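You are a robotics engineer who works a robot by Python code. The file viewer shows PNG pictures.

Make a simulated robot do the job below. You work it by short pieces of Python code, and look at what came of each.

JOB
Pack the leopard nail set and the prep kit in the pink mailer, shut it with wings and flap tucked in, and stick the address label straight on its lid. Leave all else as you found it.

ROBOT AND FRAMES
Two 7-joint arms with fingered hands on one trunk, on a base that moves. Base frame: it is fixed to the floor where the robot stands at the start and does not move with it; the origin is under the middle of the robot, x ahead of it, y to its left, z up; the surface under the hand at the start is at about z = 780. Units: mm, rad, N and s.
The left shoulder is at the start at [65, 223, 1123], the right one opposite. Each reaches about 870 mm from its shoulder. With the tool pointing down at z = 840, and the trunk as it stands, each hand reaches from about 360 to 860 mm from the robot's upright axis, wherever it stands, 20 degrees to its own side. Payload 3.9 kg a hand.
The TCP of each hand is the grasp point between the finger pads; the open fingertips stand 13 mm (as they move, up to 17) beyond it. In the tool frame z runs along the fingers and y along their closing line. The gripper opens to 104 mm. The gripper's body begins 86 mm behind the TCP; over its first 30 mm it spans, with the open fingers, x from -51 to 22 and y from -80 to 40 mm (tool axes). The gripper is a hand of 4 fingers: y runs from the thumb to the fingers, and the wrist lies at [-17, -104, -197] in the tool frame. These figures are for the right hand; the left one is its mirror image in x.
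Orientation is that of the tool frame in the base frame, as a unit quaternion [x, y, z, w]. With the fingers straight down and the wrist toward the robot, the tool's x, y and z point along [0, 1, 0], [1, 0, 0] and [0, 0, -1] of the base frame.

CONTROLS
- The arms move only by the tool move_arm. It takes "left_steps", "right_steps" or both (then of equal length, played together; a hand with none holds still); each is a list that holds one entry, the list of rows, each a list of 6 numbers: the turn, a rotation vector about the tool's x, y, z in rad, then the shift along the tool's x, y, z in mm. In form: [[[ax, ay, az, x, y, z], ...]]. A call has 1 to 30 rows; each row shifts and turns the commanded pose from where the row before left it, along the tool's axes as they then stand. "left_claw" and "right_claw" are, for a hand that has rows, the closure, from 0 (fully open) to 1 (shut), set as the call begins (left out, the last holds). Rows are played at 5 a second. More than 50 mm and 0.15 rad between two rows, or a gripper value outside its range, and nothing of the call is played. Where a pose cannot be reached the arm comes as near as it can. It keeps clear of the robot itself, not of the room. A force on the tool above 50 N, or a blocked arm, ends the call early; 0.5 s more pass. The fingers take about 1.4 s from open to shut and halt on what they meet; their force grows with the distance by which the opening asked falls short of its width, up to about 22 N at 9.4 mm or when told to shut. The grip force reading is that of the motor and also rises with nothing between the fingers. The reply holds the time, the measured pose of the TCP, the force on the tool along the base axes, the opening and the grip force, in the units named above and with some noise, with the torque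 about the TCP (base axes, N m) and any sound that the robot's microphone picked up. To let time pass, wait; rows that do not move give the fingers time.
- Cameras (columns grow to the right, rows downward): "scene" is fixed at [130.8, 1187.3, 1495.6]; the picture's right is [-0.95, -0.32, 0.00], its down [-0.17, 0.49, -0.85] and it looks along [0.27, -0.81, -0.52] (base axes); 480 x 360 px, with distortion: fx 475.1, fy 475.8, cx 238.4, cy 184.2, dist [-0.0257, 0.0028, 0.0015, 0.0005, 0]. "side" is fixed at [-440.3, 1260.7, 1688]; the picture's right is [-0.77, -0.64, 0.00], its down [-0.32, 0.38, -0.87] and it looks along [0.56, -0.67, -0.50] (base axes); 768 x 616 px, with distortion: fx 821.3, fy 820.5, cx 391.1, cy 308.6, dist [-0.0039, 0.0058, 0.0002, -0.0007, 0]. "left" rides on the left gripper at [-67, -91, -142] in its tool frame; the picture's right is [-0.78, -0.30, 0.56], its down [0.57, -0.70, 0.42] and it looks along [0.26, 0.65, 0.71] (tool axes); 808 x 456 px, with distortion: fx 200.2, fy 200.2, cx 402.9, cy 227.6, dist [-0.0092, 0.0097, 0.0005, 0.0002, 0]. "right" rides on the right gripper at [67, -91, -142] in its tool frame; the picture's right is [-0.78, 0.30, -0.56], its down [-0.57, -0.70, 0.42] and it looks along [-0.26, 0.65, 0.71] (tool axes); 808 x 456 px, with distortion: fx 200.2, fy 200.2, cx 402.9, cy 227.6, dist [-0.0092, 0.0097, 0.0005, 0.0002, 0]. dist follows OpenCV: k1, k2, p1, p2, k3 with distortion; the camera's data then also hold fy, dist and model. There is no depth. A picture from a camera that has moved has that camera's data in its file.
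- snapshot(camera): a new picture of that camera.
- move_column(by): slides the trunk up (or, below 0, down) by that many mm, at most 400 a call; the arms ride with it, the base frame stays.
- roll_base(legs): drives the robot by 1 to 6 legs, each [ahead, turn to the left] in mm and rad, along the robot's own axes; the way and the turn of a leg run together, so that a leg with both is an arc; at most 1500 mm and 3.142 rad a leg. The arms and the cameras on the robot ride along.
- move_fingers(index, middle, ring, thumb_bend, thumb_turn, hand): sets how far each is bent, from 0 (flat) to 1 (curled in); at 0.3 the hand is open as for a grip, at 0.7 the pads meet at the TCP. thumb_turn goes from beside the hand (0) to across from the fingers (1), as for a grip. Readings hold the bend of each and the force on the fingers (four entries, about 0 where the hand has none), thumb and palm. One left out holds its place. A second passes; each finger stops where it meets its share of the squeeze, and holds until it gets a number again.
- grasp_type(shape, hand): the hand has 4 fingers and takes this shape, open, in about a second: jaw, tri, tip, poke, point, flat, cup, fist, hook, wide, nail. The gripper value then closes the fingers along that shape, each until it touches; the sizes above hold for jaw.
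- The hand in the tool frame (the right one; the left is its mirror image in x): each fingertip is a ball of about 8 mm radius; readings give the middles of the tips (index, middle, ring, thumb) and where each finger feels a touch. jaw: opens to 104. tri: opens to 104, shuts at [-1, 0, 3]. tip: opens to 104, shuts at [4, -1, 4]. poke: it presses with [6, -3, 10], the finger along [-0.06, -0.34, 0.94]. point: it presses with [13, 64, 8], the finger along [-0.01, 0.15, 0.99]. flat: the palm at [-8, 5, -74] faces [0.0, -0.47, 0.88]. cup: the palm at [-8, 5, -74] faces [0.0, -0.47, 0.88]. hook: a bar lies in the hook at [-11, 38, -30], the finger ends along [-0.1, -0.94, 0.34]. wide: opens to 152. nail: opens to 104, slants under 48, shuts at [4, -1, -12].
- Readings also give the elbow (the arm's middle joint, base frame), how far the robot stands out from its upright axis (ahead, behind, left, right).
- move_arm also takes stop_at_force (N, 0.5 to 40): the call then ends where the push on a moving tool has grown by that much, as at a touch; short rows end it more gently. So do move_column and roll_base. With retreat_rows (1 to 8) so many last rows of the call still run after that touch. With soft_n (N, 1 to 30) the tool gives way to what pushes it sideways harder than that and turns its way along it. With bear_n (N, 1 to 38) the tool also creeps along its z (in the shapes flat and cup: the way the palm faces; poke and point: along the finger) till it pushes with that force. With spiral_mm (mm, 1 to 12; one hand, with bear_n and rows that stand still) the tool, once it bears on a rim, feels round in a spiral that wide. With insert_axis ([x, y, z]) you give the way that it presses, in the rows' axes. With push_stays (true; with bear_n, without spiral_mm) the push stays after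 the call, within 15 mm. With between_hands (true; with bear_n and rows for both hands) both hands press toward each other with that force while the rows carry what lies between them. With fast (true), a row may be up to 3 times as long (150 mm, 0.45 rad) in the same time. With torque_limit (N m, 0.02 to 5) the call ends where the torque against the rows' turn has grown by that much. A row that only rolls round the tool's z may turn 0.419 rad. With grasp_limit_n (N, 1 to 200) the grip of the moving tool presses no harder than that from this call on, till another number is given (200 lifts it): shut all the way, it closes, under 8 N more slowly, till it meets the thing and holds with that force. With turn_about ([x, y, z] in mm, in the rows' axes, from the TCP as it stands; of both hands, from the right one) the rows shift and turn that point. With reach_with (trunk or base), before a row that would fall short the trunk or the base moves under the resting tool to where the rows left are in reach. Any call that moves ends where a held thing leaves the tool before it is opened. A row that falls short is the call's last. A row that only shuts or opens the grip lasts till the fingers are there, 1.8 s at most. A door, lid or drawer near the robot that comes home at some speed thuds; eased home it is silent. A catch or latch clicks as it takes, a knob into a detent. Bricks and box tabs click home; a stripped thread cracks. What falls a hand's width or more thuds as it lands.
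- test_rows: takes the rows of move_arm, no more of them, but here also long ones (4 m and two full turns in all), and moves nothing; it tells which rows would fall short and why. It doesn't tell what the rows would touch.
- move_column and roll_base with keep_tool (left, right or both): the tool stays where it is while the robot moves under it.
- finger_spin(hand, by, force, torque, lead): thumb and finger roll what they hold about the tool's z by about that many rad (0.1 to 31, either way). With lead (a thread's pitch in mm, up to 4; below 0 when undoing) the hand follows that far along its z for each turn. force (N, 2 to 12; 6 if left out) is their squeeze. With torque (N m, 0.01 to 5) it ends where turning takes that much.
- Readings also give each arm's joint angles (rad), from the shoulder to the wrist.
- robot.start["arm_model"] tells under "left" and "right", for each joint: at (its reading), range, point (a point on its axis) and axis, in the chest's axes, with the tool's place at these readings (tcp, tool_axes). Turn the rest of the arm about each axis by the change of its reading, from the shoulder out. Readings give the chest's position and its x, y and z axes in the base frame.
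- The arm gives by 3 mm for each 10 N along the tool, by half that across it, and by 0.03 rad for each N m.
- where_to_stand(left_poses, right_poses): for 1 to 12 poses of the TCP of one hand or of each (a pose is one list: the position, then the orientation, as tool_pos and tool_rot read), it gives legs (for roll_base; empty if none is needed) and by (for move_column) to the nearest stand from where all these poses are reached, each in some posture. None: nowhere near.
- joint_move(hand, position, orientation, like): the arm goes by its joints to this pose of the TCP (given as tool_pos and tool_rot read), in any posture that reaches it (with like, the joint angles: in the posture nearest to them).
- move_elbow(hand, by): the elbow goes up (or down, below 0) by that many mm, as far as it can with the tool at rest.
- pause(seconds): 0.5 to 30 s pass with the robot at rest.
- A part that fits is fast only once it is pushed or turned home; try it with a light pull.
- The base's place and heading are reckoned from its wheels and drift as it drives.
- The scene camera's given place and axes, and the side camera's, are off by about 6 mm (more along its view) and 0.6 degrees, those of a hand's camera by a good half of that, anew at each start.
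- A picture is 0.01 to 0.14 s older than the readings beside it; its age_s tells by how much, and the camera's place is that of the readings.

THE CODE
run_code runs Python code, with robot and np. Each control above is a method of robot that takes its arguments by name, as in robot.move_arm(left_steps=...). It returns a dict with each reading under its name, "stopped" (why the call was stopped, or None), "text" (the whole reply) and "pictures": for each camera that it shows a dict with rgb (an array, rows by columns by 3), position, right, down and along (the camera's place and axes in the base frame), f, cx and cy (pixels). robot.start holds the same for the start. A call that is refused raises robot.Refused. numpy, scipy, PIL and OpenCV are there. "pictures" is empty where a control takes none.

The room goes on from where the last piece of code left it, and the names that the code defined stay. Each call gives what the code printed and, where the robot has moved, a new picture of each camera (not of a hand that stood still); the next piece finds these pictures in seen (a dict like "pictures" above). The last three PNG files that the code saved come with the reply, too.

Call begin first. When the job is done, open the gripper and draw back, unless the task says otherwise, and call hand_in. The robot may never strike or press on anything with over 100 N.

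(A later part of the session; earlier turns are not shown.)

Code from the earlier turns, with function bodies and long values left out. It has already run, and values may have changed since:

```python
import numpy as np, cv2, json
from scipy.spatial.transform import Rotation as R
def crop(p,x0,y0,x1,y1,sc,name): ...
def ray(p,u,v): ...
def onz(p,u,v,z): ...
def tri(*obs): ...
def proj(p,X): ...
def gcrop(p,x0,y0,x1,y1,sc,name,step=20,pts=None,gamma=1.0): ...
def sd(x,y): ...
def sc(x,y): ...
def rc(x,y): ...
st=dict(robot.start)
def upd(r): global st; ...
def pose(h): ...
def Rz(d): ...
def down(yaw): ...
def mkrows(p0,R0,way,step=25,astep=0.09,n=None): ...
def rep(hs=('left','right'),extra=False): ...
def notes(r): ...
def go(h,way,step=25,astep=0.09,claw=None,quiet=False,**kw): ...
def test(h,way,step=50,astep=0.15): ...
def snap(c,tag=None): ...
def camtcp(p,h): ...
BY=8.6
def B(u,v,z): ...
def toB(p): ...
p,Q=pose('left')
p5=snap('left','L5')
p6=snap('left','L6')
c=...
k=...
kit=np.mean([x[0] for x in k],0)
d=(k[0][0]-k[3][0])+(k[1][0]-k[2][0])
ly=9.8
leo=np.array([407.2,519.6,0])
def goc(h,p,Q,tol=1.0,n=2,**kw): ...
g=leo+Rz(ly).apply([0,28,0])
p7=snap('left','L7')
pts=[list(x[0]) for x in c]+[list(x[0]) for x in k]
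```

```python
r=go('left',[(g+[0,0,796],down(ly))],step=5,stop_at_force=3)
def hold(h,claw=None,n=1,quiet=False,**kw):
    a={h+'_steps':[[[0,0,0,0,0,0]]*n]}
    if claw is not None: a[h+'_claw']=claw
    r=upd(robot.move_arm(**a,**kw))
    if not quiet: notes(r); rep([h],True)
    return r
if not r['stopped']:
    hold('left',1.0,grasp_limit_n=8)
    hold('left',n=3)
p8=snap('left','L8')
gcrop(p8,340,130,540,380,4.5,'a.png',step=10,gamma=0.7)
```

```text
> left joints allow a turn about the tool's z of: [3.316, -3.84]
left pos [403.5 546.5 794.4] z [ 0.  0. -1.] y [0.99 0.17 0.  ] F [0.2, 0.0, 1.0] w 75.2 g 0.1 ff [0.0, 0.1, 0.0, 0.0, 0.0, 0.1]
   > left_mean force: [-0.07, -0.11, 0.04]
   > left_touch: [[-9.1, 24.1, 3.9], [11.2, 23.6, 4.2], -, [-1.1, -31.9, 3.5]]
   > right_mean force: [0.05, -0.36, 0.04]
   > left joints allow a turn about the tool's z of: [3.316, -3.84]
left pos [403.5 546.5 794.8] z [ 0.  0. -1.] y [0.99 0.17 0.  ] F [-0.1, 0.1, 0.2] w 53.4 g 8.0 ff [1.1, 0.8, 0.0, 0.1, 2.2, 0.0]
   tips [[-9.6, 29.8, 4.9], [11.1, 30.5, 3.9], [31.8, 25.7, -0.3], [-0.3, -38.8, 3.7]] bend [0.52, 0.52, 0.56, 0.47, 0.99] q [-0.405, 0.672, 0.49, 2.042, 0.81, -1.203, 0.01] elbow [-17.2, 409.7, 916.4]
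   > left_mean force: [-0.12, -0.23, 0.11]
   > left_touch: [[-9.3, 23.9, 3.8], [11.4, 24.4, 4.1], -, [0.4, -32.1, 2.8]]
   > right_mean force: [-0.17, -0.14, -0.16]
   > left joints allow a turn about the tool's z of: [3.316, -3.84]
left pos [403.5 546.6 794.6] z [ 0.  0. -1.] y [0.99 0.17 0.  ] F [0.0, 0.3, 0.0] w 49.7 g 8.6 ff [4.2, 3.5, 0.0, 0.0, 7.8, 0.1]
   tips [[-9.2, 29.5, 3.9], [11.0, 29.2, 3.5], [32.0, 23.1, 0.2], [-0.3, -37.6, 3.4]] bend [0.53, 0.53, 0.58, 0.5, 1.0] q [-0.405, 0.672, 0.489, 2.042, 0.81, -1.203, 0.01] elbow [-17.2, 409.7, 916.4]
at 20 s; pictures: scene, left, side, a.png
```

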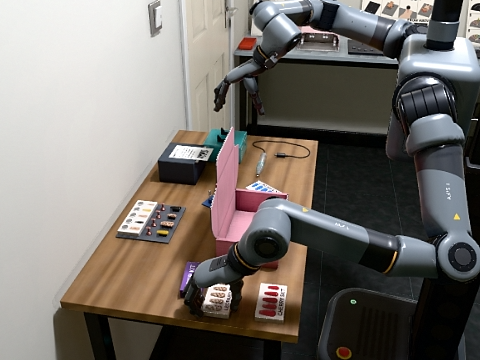

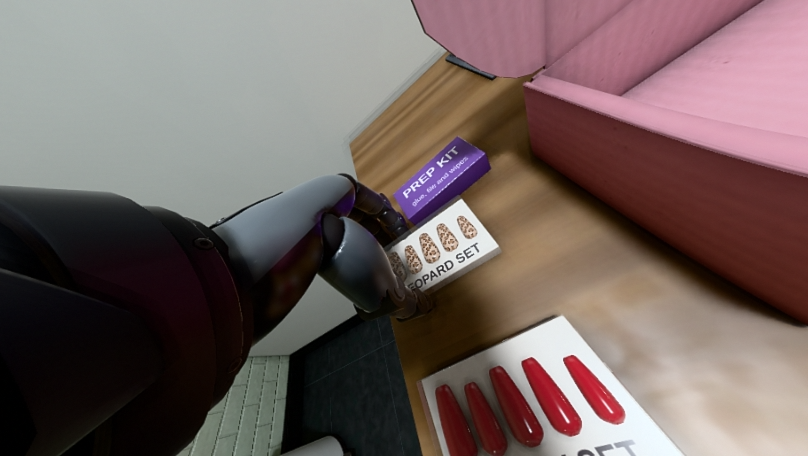

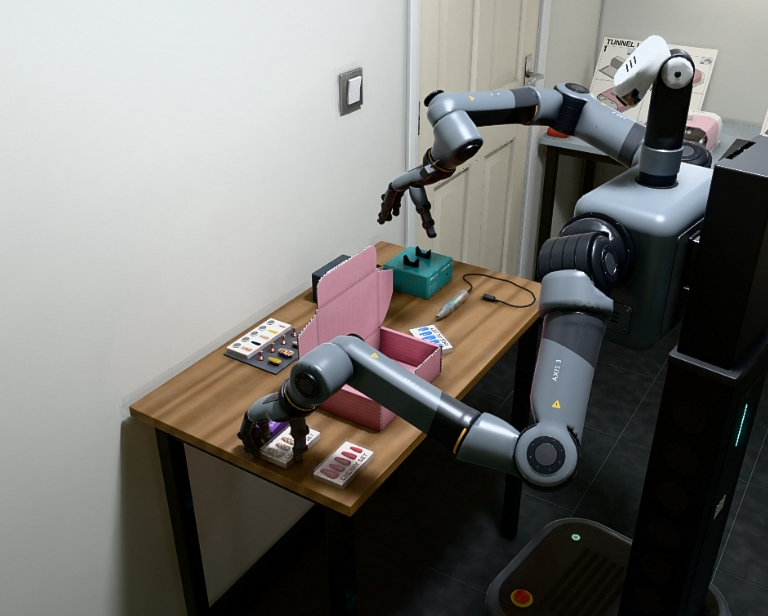

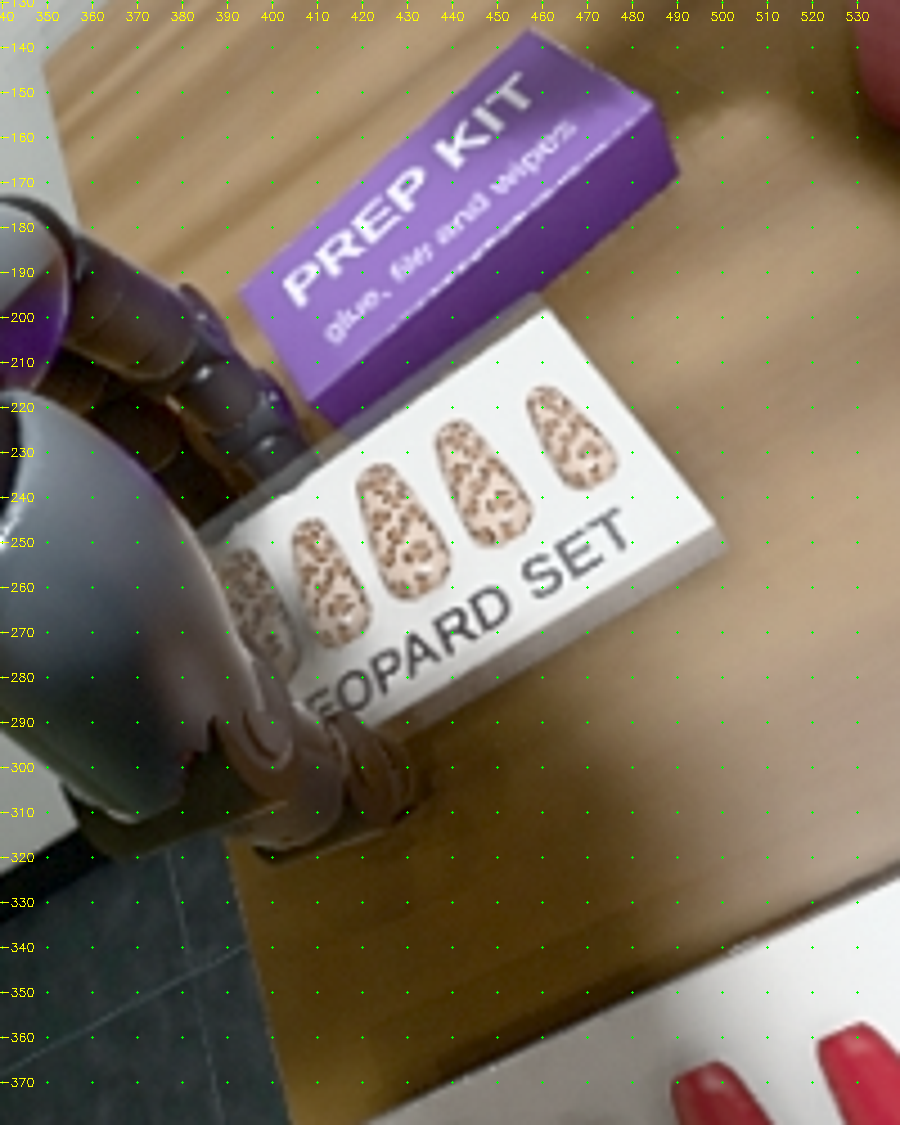

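```python
p,Q=pose('left')
d=np.array([-14,-18,0])
r=go('left',[(p+[0,0,4],Q),(p+[-14,-2,4],Q),(p+d+[0,0,4],Q),(p+d+[0,0,0.5],Q)],step=4)
hold('left',0.32,n=3)
p,Q=pose('left')
r=go('left',[(p+[0,0,30],Q)],step=8)
p9=snap('left','L9')
gcrop(p9,340,130,540,380,4.5,'a.png',step=10,gamma=0.7)
```

```text
> left_touch: [[-9.3, 23.6, 3.6], [10.7, 24.1, 4.0], -, [0.4, -32.5, 2.7]]
   > left joints allow a turn about the tool's z of: [3.316, -4.014]
left pos [388.6 530.3 796.8] z [ 0.  0. -1.] y [0.99 0.17 0.  ] F [-0.1, 0.3, -0.3] w 49.7 g 8.0 ff [4.2, 3.6, 0.0, 0.1, 7.6, 0.1]
   > left_mean force: [0.12, -0.04, -0.22]
   > right_mean force: [-0.23, -0.04, -0.08]
   > left joints allow a turn about the tool's z of: [3.316, -4.014]
left pos [388.6 530.2 796.9] z [ 0.  0. -1.] y [0.99 0.17 0.  ] F [-0.7, -1.1, -0.3] w 70.6 g 0.0 ff [0.1, 0.1, 0.0, 0.0, 0.0, 0.0]
   tips [[-11.0, 43.9, 4.3], [11.9, 43.0, 3.9], [32.4, 42.5, 0.7], [0.1, -44.9, 3.1]] bend [0.43, 0.43, 0.43, 0.43, 0.99] q [-0.463, 0.635, 0.497, 2.126, 0.791, -1.21, 0.03] elbow [-36.3, 399.9, 915.9]
   > left joints allow a turn about the tool's z of: [3.491, -1.571]
left pos [389.7 527.7 825.8] z [ 0.  0. -1.] y [0.99 0.17 0.  ] F [-0.4, -0.1, -1.1] w 70.8 g 0.1 ff [0.0, 0.1, 0.1, 0.1, 0.1, 0.0]
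at 25 s; pictures: scene, left, side, a.png
```

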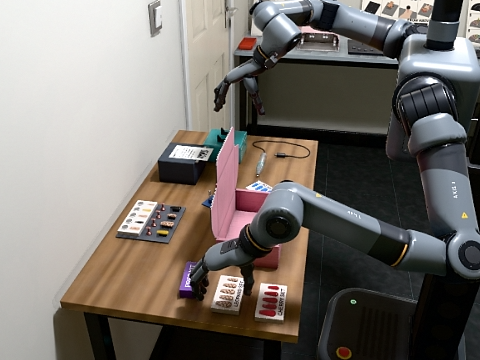

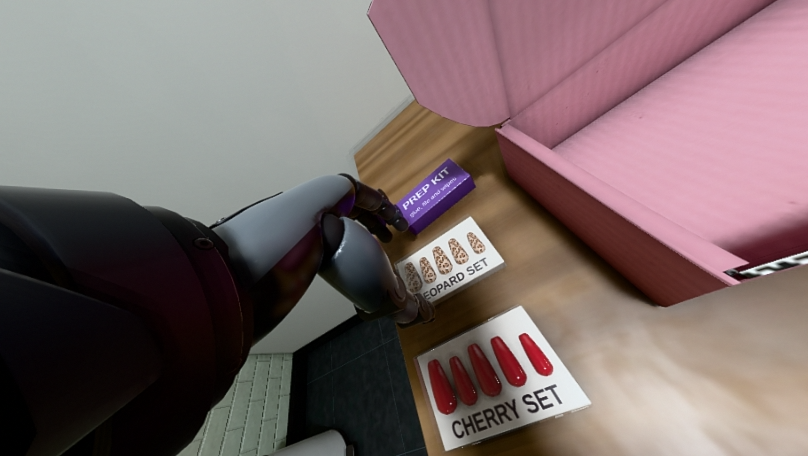

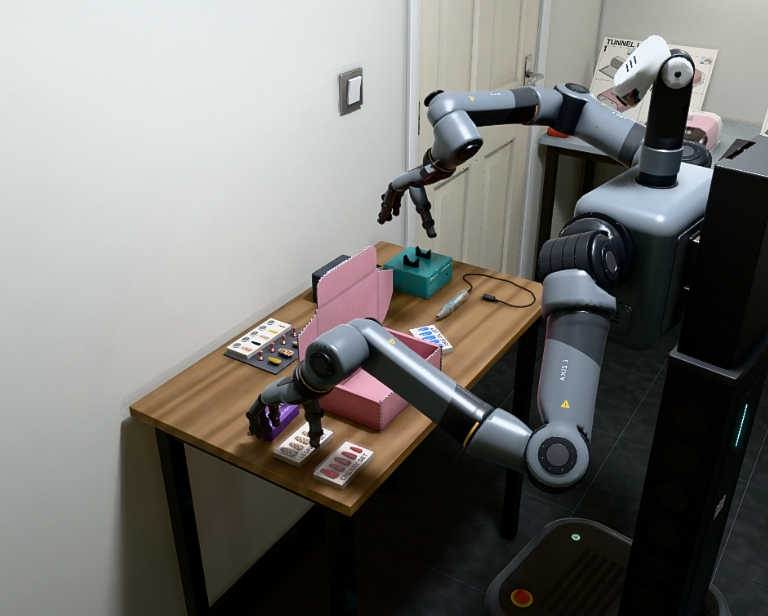

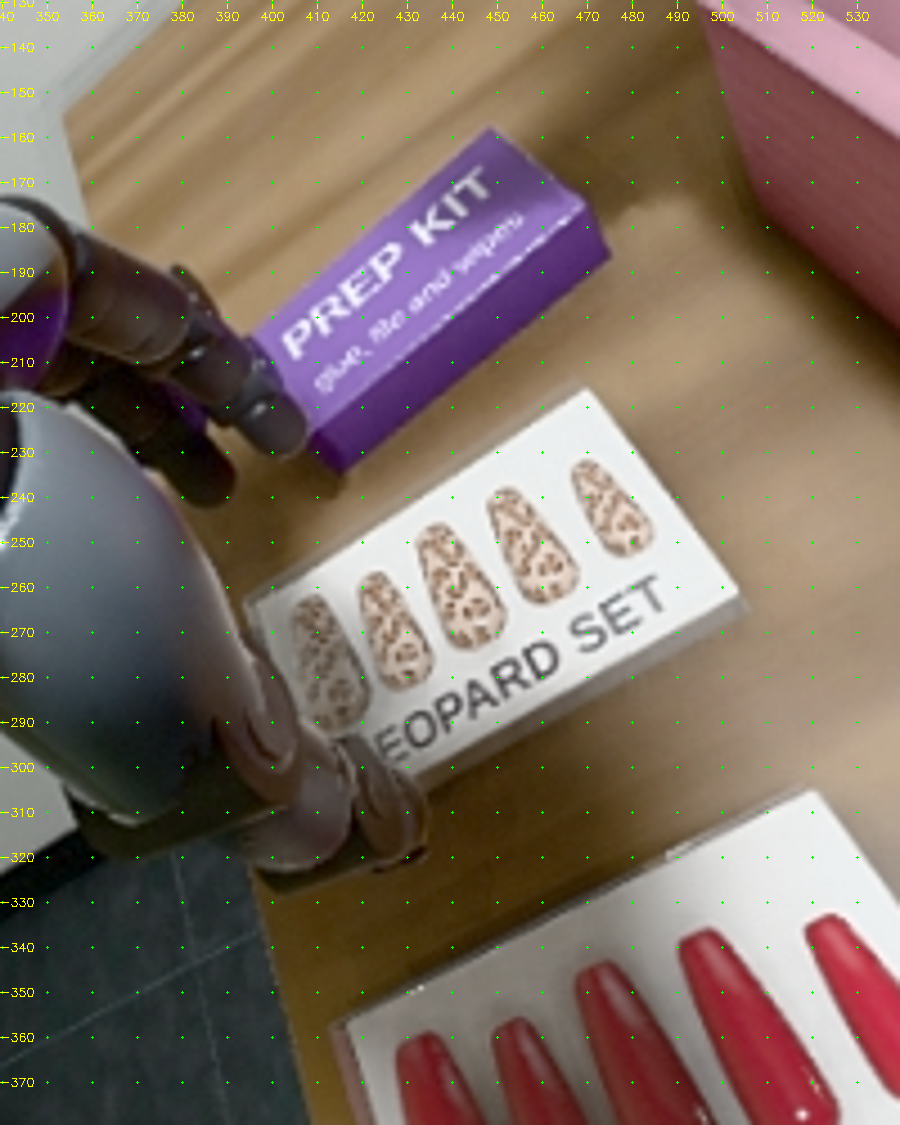

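```python
a,b,c_=onz(p9,469.7,215.7,791),onz(p9,503.7,260.3,791),onz(p9,395.5,264.5,791)
print(a,b,c_)
leo=(b+c_)/2; d=a-c_; ly=np.degrees(np.arctan2(d[0],-d[1]));print(leo,ly)
leo[2]=0
g=leo+Rz(ly).apply([-1,-3,0])
goc('left',g+[0,0,822],down(ly),step=10)
r=go('left',[(g+[0,0,795.5],down(ly))],step=5,stop_at_force=3)
if not r['stopped']:
    hold('left',1.0,grasp_limit_n=8,quiet=True)
    hold('left',n=3)
p10=snap('left','L10')
gcrop(p10,340,130,540,380,4.5,'a.png',step=10,gamma=0.7)
```

```text
[427.27766845 460.54335562 791.        ] [372.0236831  451.45690661 791.        ] [413.01456281 557.34254171 791.        ]
[392.51912295 504.39972416 791.        ] 8.38206806672303
   > left joints allow a turn about the tool's z of: [3.491, -4.014]
left pos [391.8 502.7 821. ] z [ 0.  0. -1.] y [0.99 0.14 0.  ] F [-0.7, -0.6, 0.2] w 70.8 g 0.0 ff [0.0, 0.0, 0.1, 0.1, 0.1, 0.0]
   > left_touch: [-, [10.5, 57.0, -0.7], -, -]
   > left joints allow a turn about the tool's z of: [3.491, -4.014]
   > stopped in row 6 (left hand): the force on the tool changed by as much as was asked; the commanded pose now lies on the row's line, as far along as the tool got
left pos [394.2 501.2 801.3] z [ 0.01 -0.   -1.  ] y [0.99 0.15 0.01] F [-0.5, 0.9, 1.6] w 70.9 g 0.0 ff [0.0, 0.9, 0.1, 0.1, 0.0, 0.0]
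STOPPED stopped in row 6 (left hand): the force on the tool changed by as much as was asked; the commanded pose now lies on the row's line, as far along as the tool got
at 29 s; pictures: scene, left, side, a.png
```

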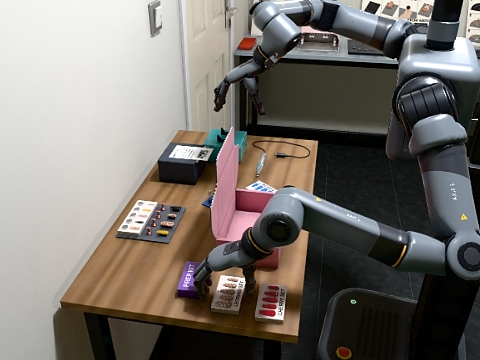

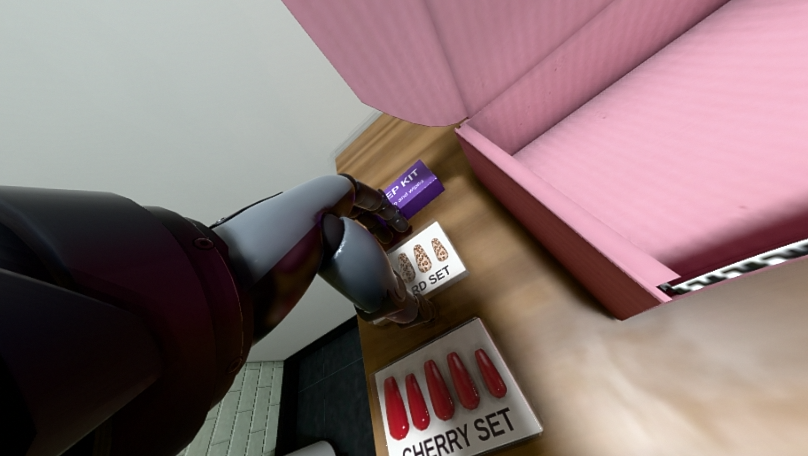

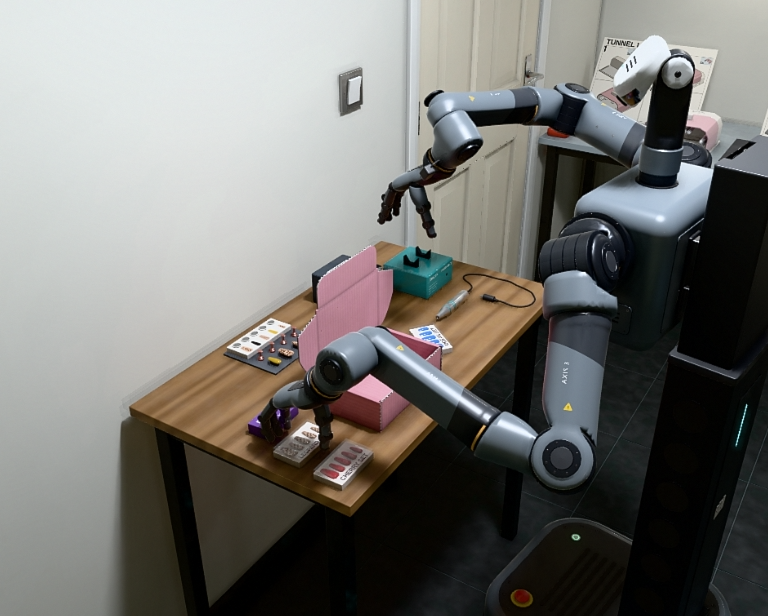

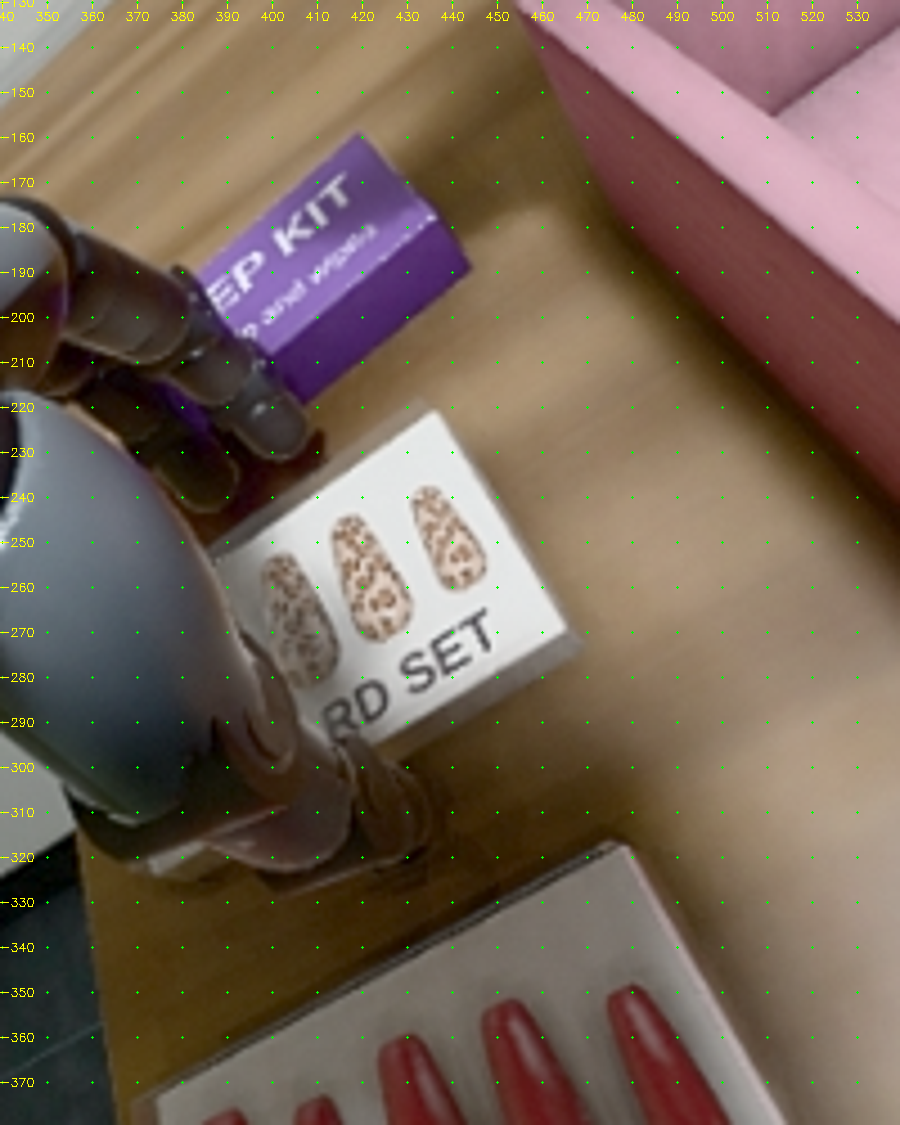

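```python
p,Q=pose('left')
r=go('left',[(p+Rz(ly).apply([-4,0,2]),down(ly))],claw=0.37)
hold('left',n=2)
p,Q=pose('left')
r=go('left',[([p[0],p[1],795.5],down(ly))],step=4,stop_at_force=3)
if not r['stopped']:
    hold('left',1.0,grasp_limit_n=8,quiet=True)
    hold('left',n=3)
p10=snap('left','L10')
gcrop(p10,340,130,540,380,4.5,'a.png',step=10,gamma=0.7)
```

```text
> left joints allow a turn about the tool's z of: [3.491, -4.014]
left pos [388.9 499.6 802.2] z [-0. -0. -1.] y [ 0.99  0.15 -0.  ] F [-0.3, 0.5, 0.8] w 60.1 g 0.1 ff [0.0, 0.0, 0.0, 0.1, 0.1, 0.0]
   > left_mean force: [-0.33, 0.12, 0.13]
   > right_mean force: [0.03, -0.14, 0.21]
   > left joints allow a turn about the tool's z of: [3.491, -4.014]
left pos [389.7 500.6 803.5] z [-0. -0. -1.] y [ 0.99  0.15 -0.  ] F [-0.4, 0.3, 0.3] w 65.3 g 0.0 ff [0.1, 0.1, 0.0, 0.0, 0.0, 0.0]
   tips [[-9.8, 39.7, 4.6], [11.0, 40.5, 4.3], [32.8, 40.9, 0.4], [-0.1, -40.9, 3.6]] bend [0.45, 0.44, 0.44, 0.45, 0.99] q [-0.48, 0.62, 0.461, 2.208, 0.756, -1.234, 0.082] elbow [-43.2, 394.8, 913.9]
   > left joints allow a turn about the tool's z of: [3.491, -4.014]
left pos [389.3 501.7 794.8] z [-0.  0. -1.] y [ 0.99  0.14 -0.  ] F [0.3, 0.4, 0.0] w 65.3 g 0.0 ff [0.0, 0.0, 0.0, 0.0, 0.0, 0.1]
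   > left_mean force: [0.19, 0.0, 0.07]
   > left_touch: [[-9.7, 27.0, 3.7], [10.6, 26.8, 4.0], [31.9, 26.1, 1.9], [0.8, -29.9, 3.7]]
   > right_mean force: [-0.07, 0.03, -0.03]
   > left joints allow a turn about the tool's z of: [3.491, -4.014]
left pos [389.1 501.7 794.8] z [-0.  0. -1.] y [ 0.99  0.14 -0.  ] F [0.8, -0.6, -0.6] w 51.6 g 8.0 ff [3.7, 2.6, 1.1, 0.1, 7.4, 0.0]
   tips [[-10.3, 33.6, 4.3], [11.2, 33.1, 3.6], [32.5, 32.8, 0.8], [0.0, -35.1, 3.1]] bend [0.51, 0.51, 0.51, 0.5, 1.0] q [-0.485, 0.614, 0.447, 2.194, 0.745, -1.213, 0.065] elbow [-43.4, 393.0, 912.3]
at 33 s; pictures: scene, left, side, a.png
```

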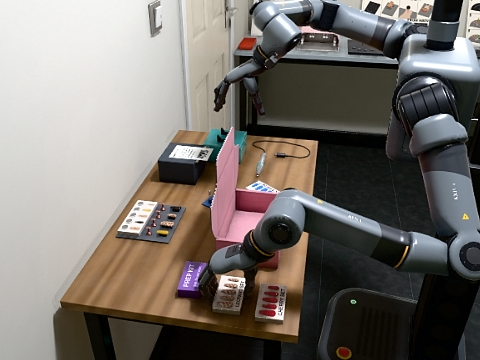

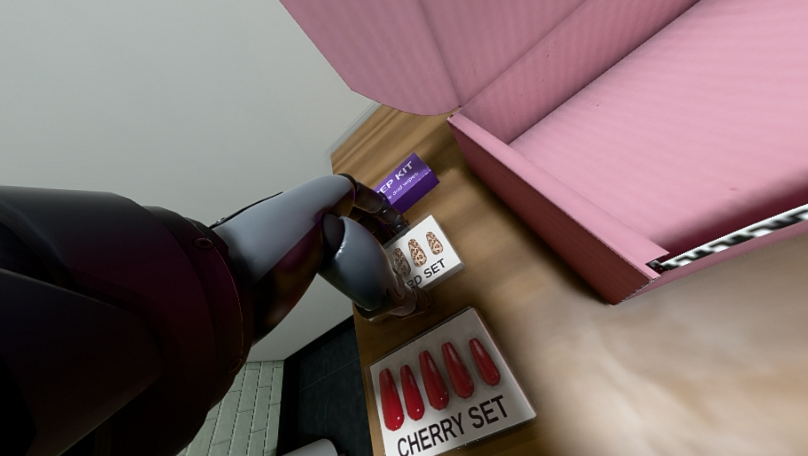

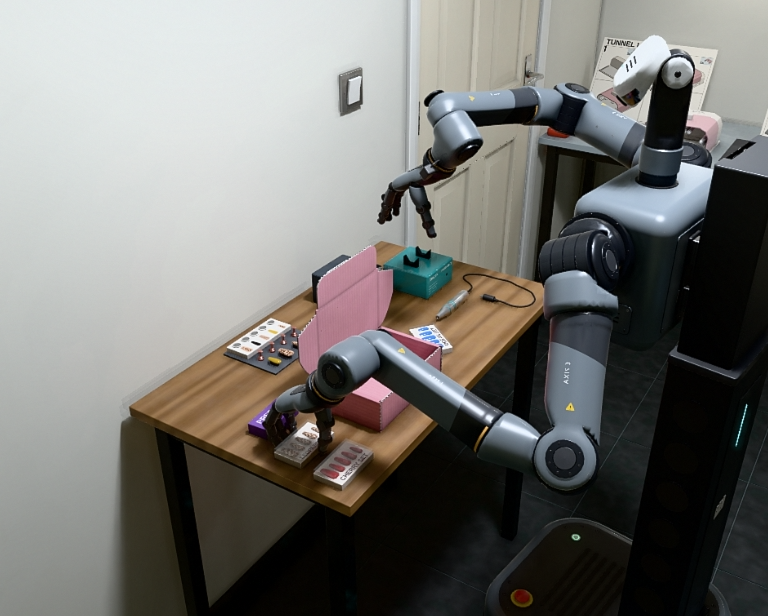

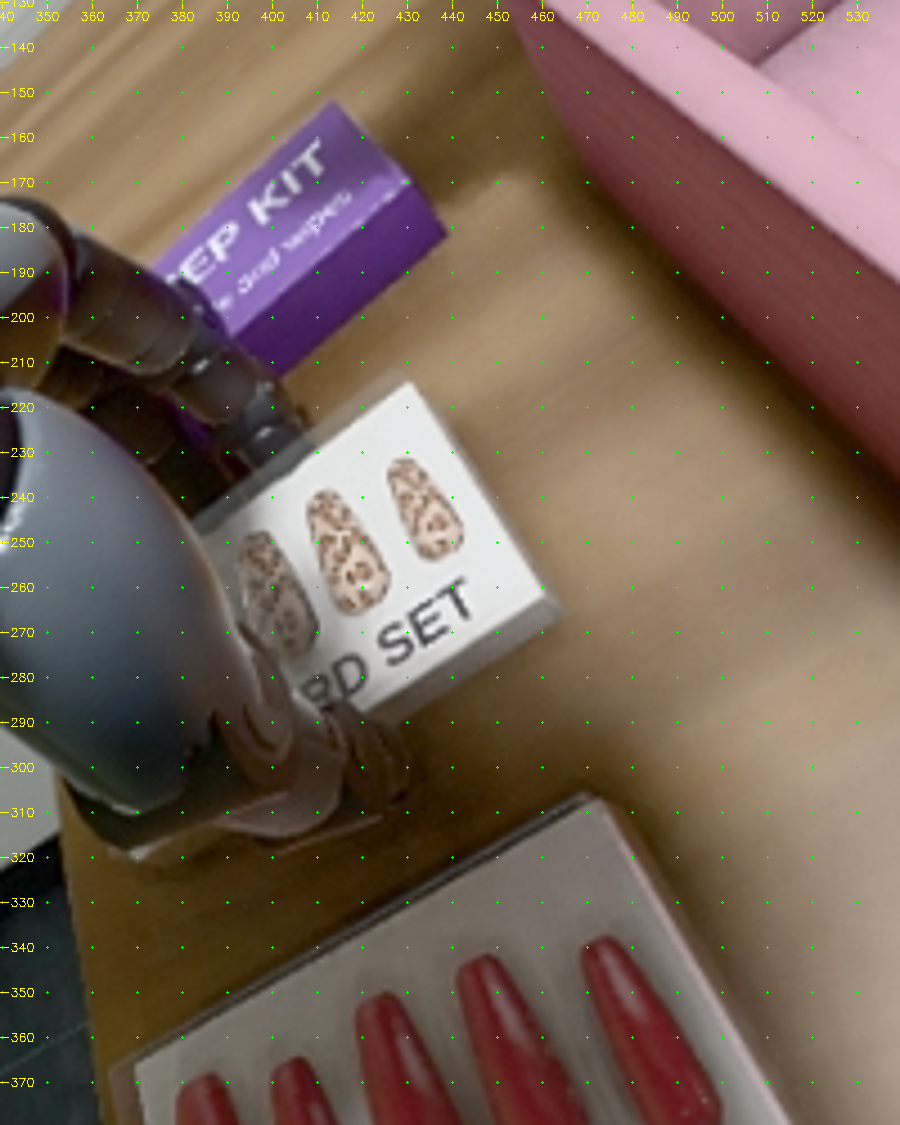

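```python
p,Q=pose('left')
r=go('left',[(p+[0,0,20],Q)],step=6,quiet=True)
r=go('left',[(p+[0,0,95],Q),(B(-35,205,890),Q)],step=20)
r=go('left',[(B(-35,205,890),down(BY-90))],astep=0.1)
r=go('left',[(B(-25,100,885),down(BY-90)),(B(-15,-36,880),down(BY-90))],step=20)
rep(['left'],True)
```

```text
> left_touch: [[-10.2, 27.0, 4.0], [11.5, 26.2, 4.2], [31.7, 26.7, 0.9], [0.8, -29.3, 3.8]]
   > left joints allow a turn about the tool's z of: [3.665, -1.222]
left pos [338.8 485.6 888.9] z [-0.  0. -1.] y [ 0.99  0.14 -0.  ] F [0.0, 0.1, 0.3] w 51.6 g 8.6 ff [3.8, 2.4, 1.0, 0.1, 7.3, 0.1]
   > left_touch: [[-10.4, 27.0, 4.0], [10.6, 27.0, 3.0], [32.7, 27.0, 1.8], [1.0, -29.1, 3.5]]
   > left joints allow a turn about the tool's z of: [1.92, -1.92]
left pos [338.3 490.  891. ] z [ 0.   -0.01 -1.  ] y [ 0.15 -0.99  0.01] F [-0.1, -0.4, 0.0] w 51.6 g 8.1 ff [3.8, 2.4, 0.9, 0.0, 7.3, 0.0]
   > left_touch: [[-9.4, 27.0, 4.0], [11.7, 27.1, 4.8], [32.3, 26.1, 1.1], [0.0, -29.4, 3.2]]
   > left joints allow a turn about the tool's z of: [2.967, -0.524]
left pos [392.  252.9 880.7] z [-0.  0. -1.] y [ 0.15 -0.99 -0.  ] F [0.7, -0.8, 0.7] w 51.6 g 7.4 ff [3.8, 2.4, 1.0, 0.0, 7.2, 0.0]
left pos [392.  252.9 880.7] z [-0.  0. -1.] y [ 0.15 -0.99 -0.  ] F [0.7, -0.8, 0.7] w 51.6 g 7.4 ff [3.8, 2.4, 1.0, 0.0, 7.2, 0.0]
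   tips [[-10.3, 33.6, 4.3], [11.2, 33.1, 3.6], [32.5, 32.8, 0.8], [0.0, -35.1, 3.1]] bend [0.51, 0.51, 0.51, 0.5, 1.0] q [-0.143, 1.272, 0.154, 2.346, 1.805, -1.307, -0.763] elbow [75.5, 502.3, 1036.9]
at 43 s; pictures: scene, left, side
```

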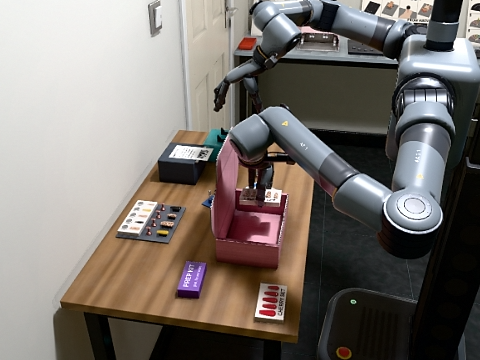

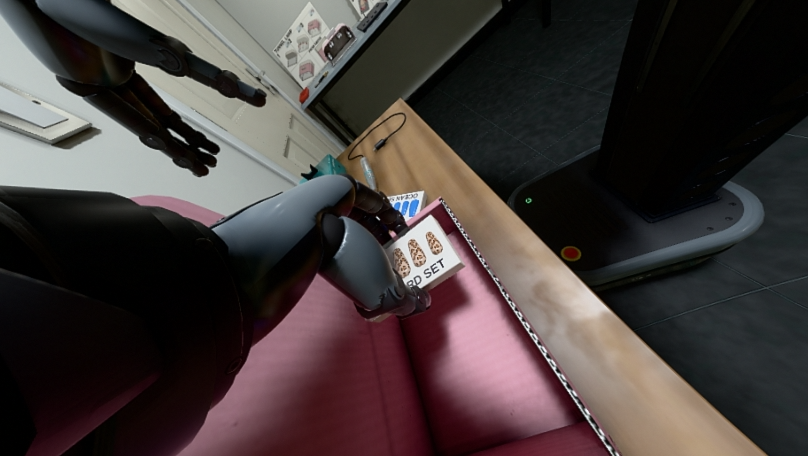

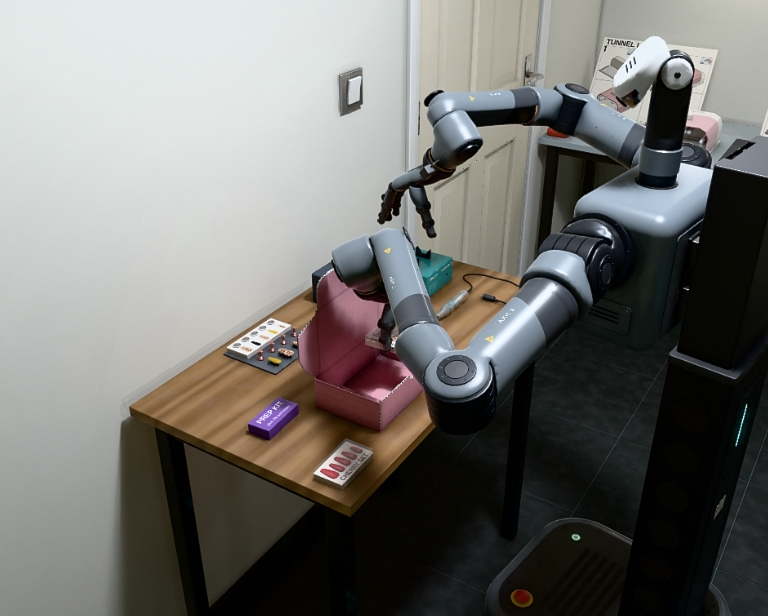

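```python
am=robot.start['arm_model']
def fk(h,q=None):
    m=am[h]; q=np.array(st[h+'_joint angles'] if q is None else q)
    pts=np.array(m['point'],float);ax=np.array(m['axis'],float);tcp=np.array(m['tcp'],float);T=np.array(m['tool_axes'],float)
    for i in range(7):
        Q=R.from_rotvec(ax[i]/np.linalg.norm(ax[i])*(q[i]-m['at'][i]));o=pts[i].copy()
        pts[i+1:]=Q.apply(pts[i+1:]-o)+o if i<6 else pts[i+1:]
        if i<6: ax[i+1:]=Q.apply(ax[i+1:])
        tcp=Q.apply(tcp-o)+o;T=Q.apply(T)
    C=np.array(st['chest axes']).T;c=np.array(st['chest position'])
    return pts@C.T+c,ax@C.T,C@tcp+c,T@C.T
pts,ax,tcp,T=fk('left');print(toB(pts),ax.round(2),tcp)
w=pts[5];a5=ax[5]*np.sign(ax[5][0])
mk=[w+a5*t for t in (0,25,50,75)]+[B(68,v,1035) for v in (-90,0,90)]
gcrop(seen['scene'],190,90,310,240,7,'a.png',step=10,pts=mk)
gcrop(seen['side'],290,210,450,400,6,'b.png',step=10,pts=mk)
```

```text
[[-3.4950e+02 -8.5700e+01  1.1211e+03]
 [-3.4200e+02 -1.6700e+01  1.1213e+03]
 [-3.3650e+02  6.6200e+01  1.0962e+03]
 [-2.9390e+02  2.5770e+02  1.0382e+03]
 [-1.9880e+02  1.9890e+02  1.0552e+03]
 [ 4.0000e-01  6.7600e+01  1.0782e+03]
 [ 5.0000e-01  3.4700e+01  1.0342e+03]] [[-0.   -0.96 -0.3 ]
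 [ 0.99  0.04 -0.14]
 [ 0.08 -0.95  0.29]
 [ 0.04 -0.29 -0.96]
 [-0.77  0.61 -0.21]
 [-0.63 -0.66  0.42]
 [-0.09  0.59  0.8 ]] [392.07012684 252.74195791 881.42890815]
at 43 s; pictures: a.png, b.png
```

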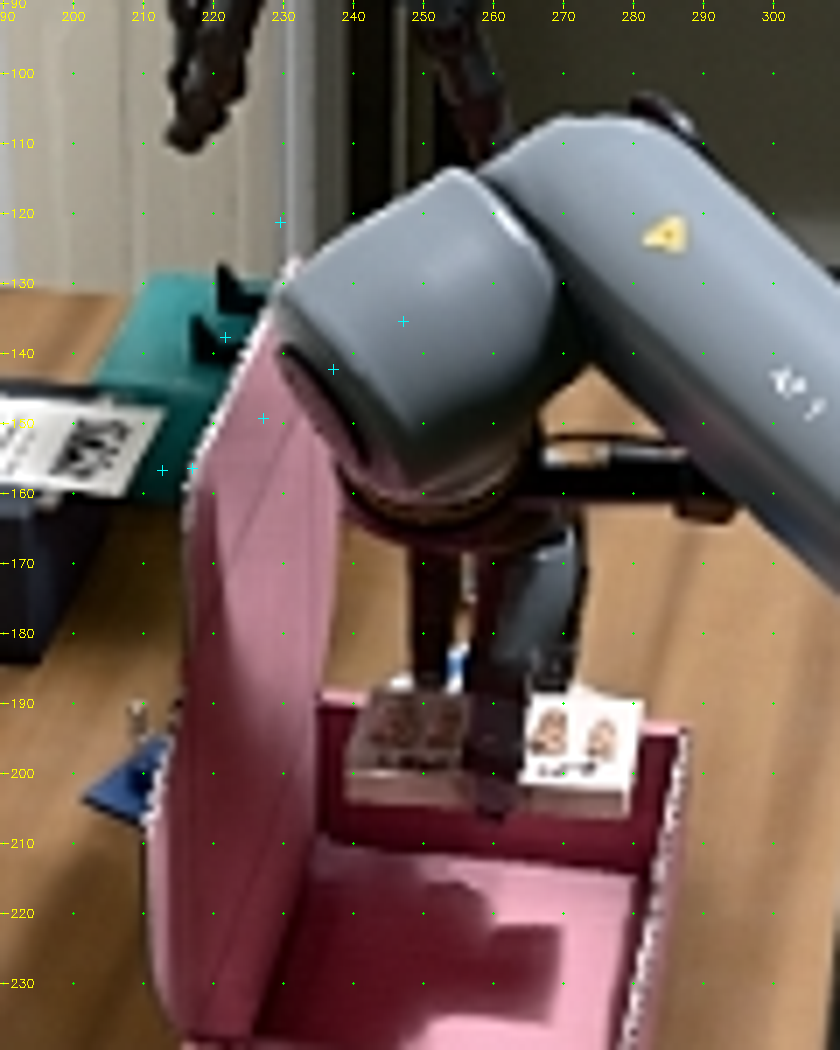

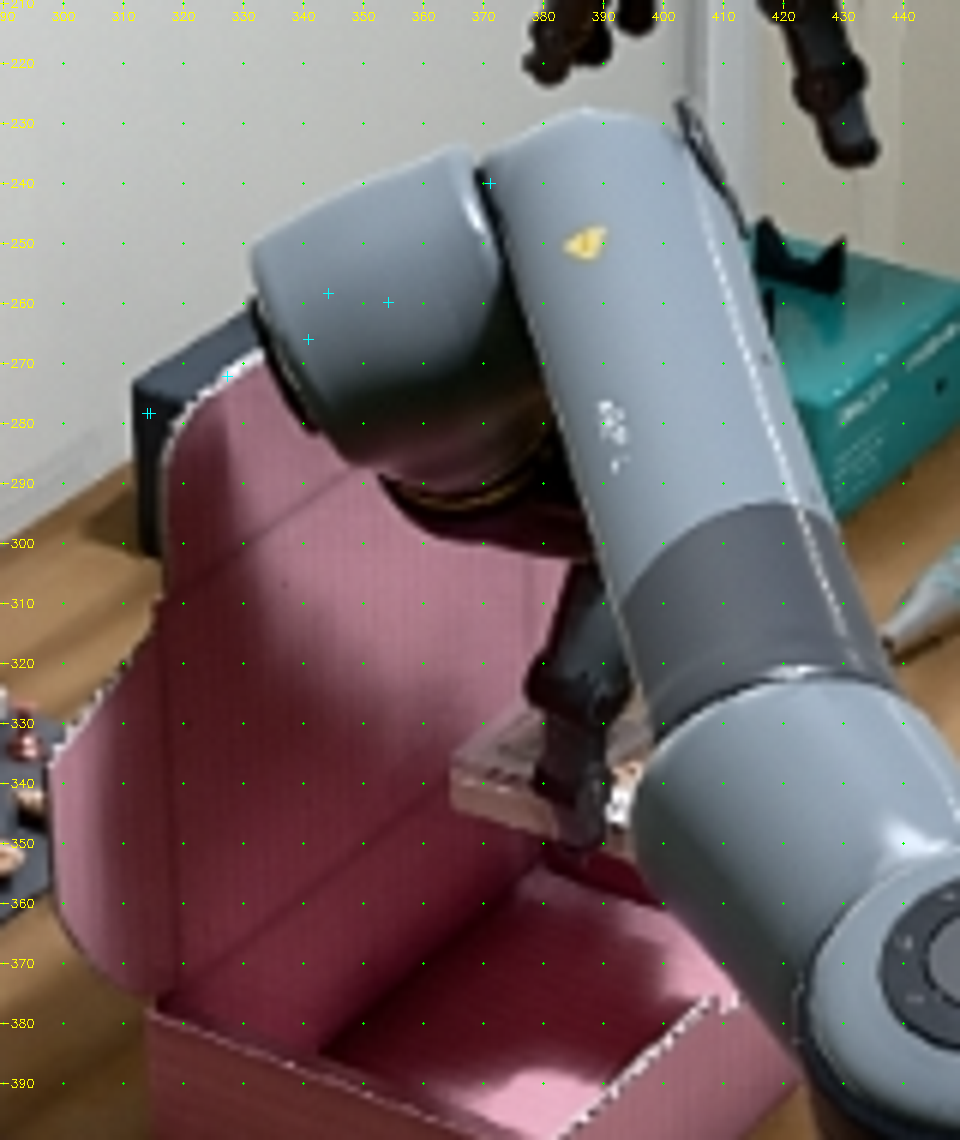

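```python
Qp=down(BY-90)
goc('left',B(-6,-36,870),Qp)
r=go('left',[(B(-6,-36,815),Qp)],step=8,stop_at_force=3)
print(toB(pose('left')[0]))
if not r['stopped']:
    r=go('left',[(B(-6,-36,794),Qp)],step=2,stop_at_force=2.5)
print(toB(pose('left')[0]))
```

```text
> left_touch: [[-10.0, 26.9, 4.2], [10.7, 26.9, 3.5], [32.2, 26.1, 0.8], [-0.2, -29.3, 3.2]]
   > left joints allow a turn about the tool's z of: [2.793, -0.524]
left pos [402.9 254.8 870. ] z [-0. -0. -1.] y [ 0.15 -0.99 -0.  ] F [0.1, 0.4, -0.8] w 51.6 g 8.3 ff [3.8, 2.4, 1.0, 0.0, 7.2, 0.0]
   > left_touch: [[-10.0, 27.2, 3.7], [10.9, 27.5, 3.7], [32.6, 25.3, 1.0], [-0.7, -28.6, 3.6]]
   > left joints allow a turn about the tool's z of: [2.967, -0.873]
left pos [398.7 255.8 812.6] z [ 0.  0. -1.] y [ 0.15 -0.99  0.  ] F [0.5, -0.5, 0.0] w 51.6 g 8.2 ff [3.7, 2.3, 1.0, 0.0, 7.2, 0.0]
[ -9.3 -34.4 812.6]
   > left_touch: [[-9.5, 27.0, 3.8], [11.9, 27.1, 5.1], [32.1, 26.4, 0.7], [0.3, -29.1, 2.8]]
   > left joints allow a turn about the tool's z of: [2.967, -2.793]
   > stopped in row 10 (left hand): the force on the tool changed by as much as was asked; the commanded pose now lies on the row's line, as far along as the tool got
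left pos [404.4 253.6 796. ] z [ 0.  0. -1.] y [ 0.15 -0.99 -0.  ] F [-0.4, -0.1, 0.0] w 51.4 g 7.9 ff [3.9, 2.4, 1.1, 0.0, 7.3, 0.0]
STOPPED stopped in row 10 (left hand): the force on the tool changed by as much as was asked; the commanded pose now lies on the row's line, as far along as the tool got
[ -4.  -37.4 796. ]
at 49 s; pictures: scene, left, side
```

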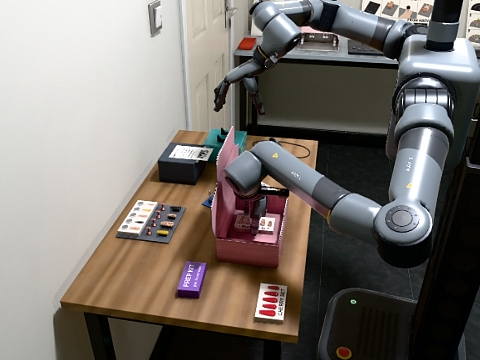

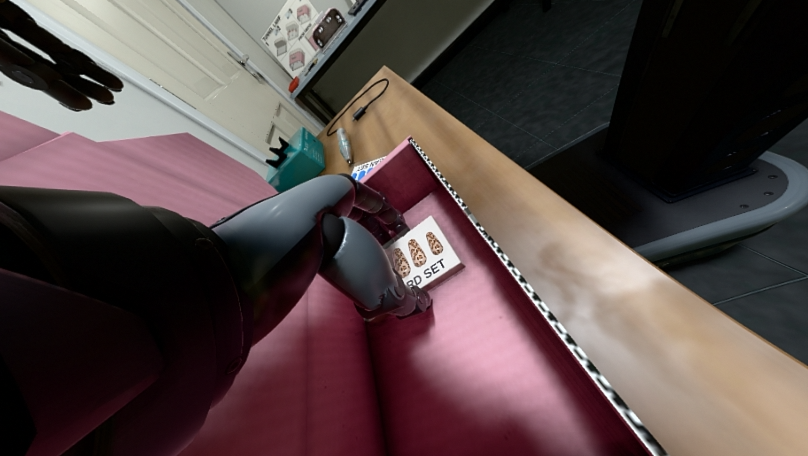

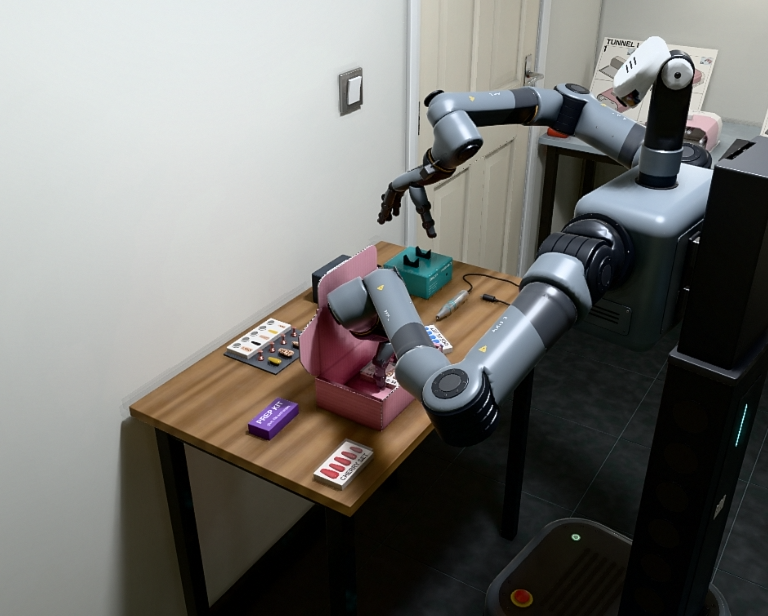

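```python
hold('left',0.38,n=4)
p,Q=pose('left')
r=go('left',[(p+[0,0,25],Q)],step=6,quiet=True)
r=go('left',[(B(-15,-36,885),Q)],step=15)
p11=snap('left','L11')
r=go('left',[(B(-25,100,890),Q),(B(-35,215,890),Q)],step=25)
r=go('left',[(B(-35,215,890),down(12)),((400,545,885),down(12))],astep=0.12)
p12=snap('left','L12')
r=go('left',[((470,570,880),down(12))])
p13=snap('left','L13')
gcrop(p12,400,160,540,290,7,'a.png',step=10)
gcrop(p13,430,180,600,330,6,'b.png',step=10)
gcrop(p11,300,160,650,456,3,'c.png',gamma=0.7)
```

```text
> left_mean force: [0.0, 0.16, 0.18]
   > right_mean force: [-0.1, -0.02, 0.13]
   > left joints allow a turn about the tool's z of: [2.967, -2.793]
left pos [404.5 253.5 795.7] z [ 0.  0. -1.] y [ 0.15 -0.99  0.  ] F [0.4, 0.4, 0.4] w 63.8 g 0.0 ff [0.1, 0.1, 0.0, 0.1, 0.1, 0.1]
   tips [[-10.1, 38.3, 4.7], [10.2, 39.5, 3.8], [33.1, 39.9, 1.2], [0.2, -40.8, 2.6]] bend [0.46, 0.45, 0.45, 0.45, 1.0] q [-0.103, 1.192, -0.103, 2.234, 1.632, -1.204, -0.881] elbow [77.0, 491.7, 1008.3]
   > left joints allow a turn about the tool's z of: [2.967, -0.524]
left pos [392.9 254.9 886.4] z [ 0.  0. -1.] y [ 0.15 -0.99 -0.  ] F [0.8, 0.3, -0.1] w 63.8 g 0.1 ff [0.1, 0.0, 0.0, 0.0, 0.0, 0.1]
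   > left joints allow a turn about the tool's z of: [1.92, -3.84]
left pos [334.4 495.1 889.9] z [-0.   -0.01 -1.  ] y [ 0.15 -0.99  0.01] F [-0.3, 0.1, 0.2] w 63.8 g 0.0 ff [0.0, 0.0, 0.0, 0.0, 0.1, 0.1]
   > left joints allow a turn about the tool's z of: [3.316, -2.443]
left pos [403.5 549.7 885.4] z [-0. -0. -1.] y [ 0.98  0.2  -0.  ] F [0.3, 0.3, -0.4] w 63.8 g 0.1 ff [0.0, 0.0, 0.1, 0.1, 0.0, 0.0]
   > left joints allow a turn about the tool's z of: [3.142, -2.618]
left pos [469.1 570.7 883.3] z [ 0.01  0.   -1.  ] y [0.98 0.21 0.01] F [-0.1, 0.2, 0.7] w 63.8 g 0.0 ff [0.0, 0.1, 0.0, 0.1, 0.0, 0.1]
at 61 s; pictures: scene, left, side, a.png, b.png, c.png
```

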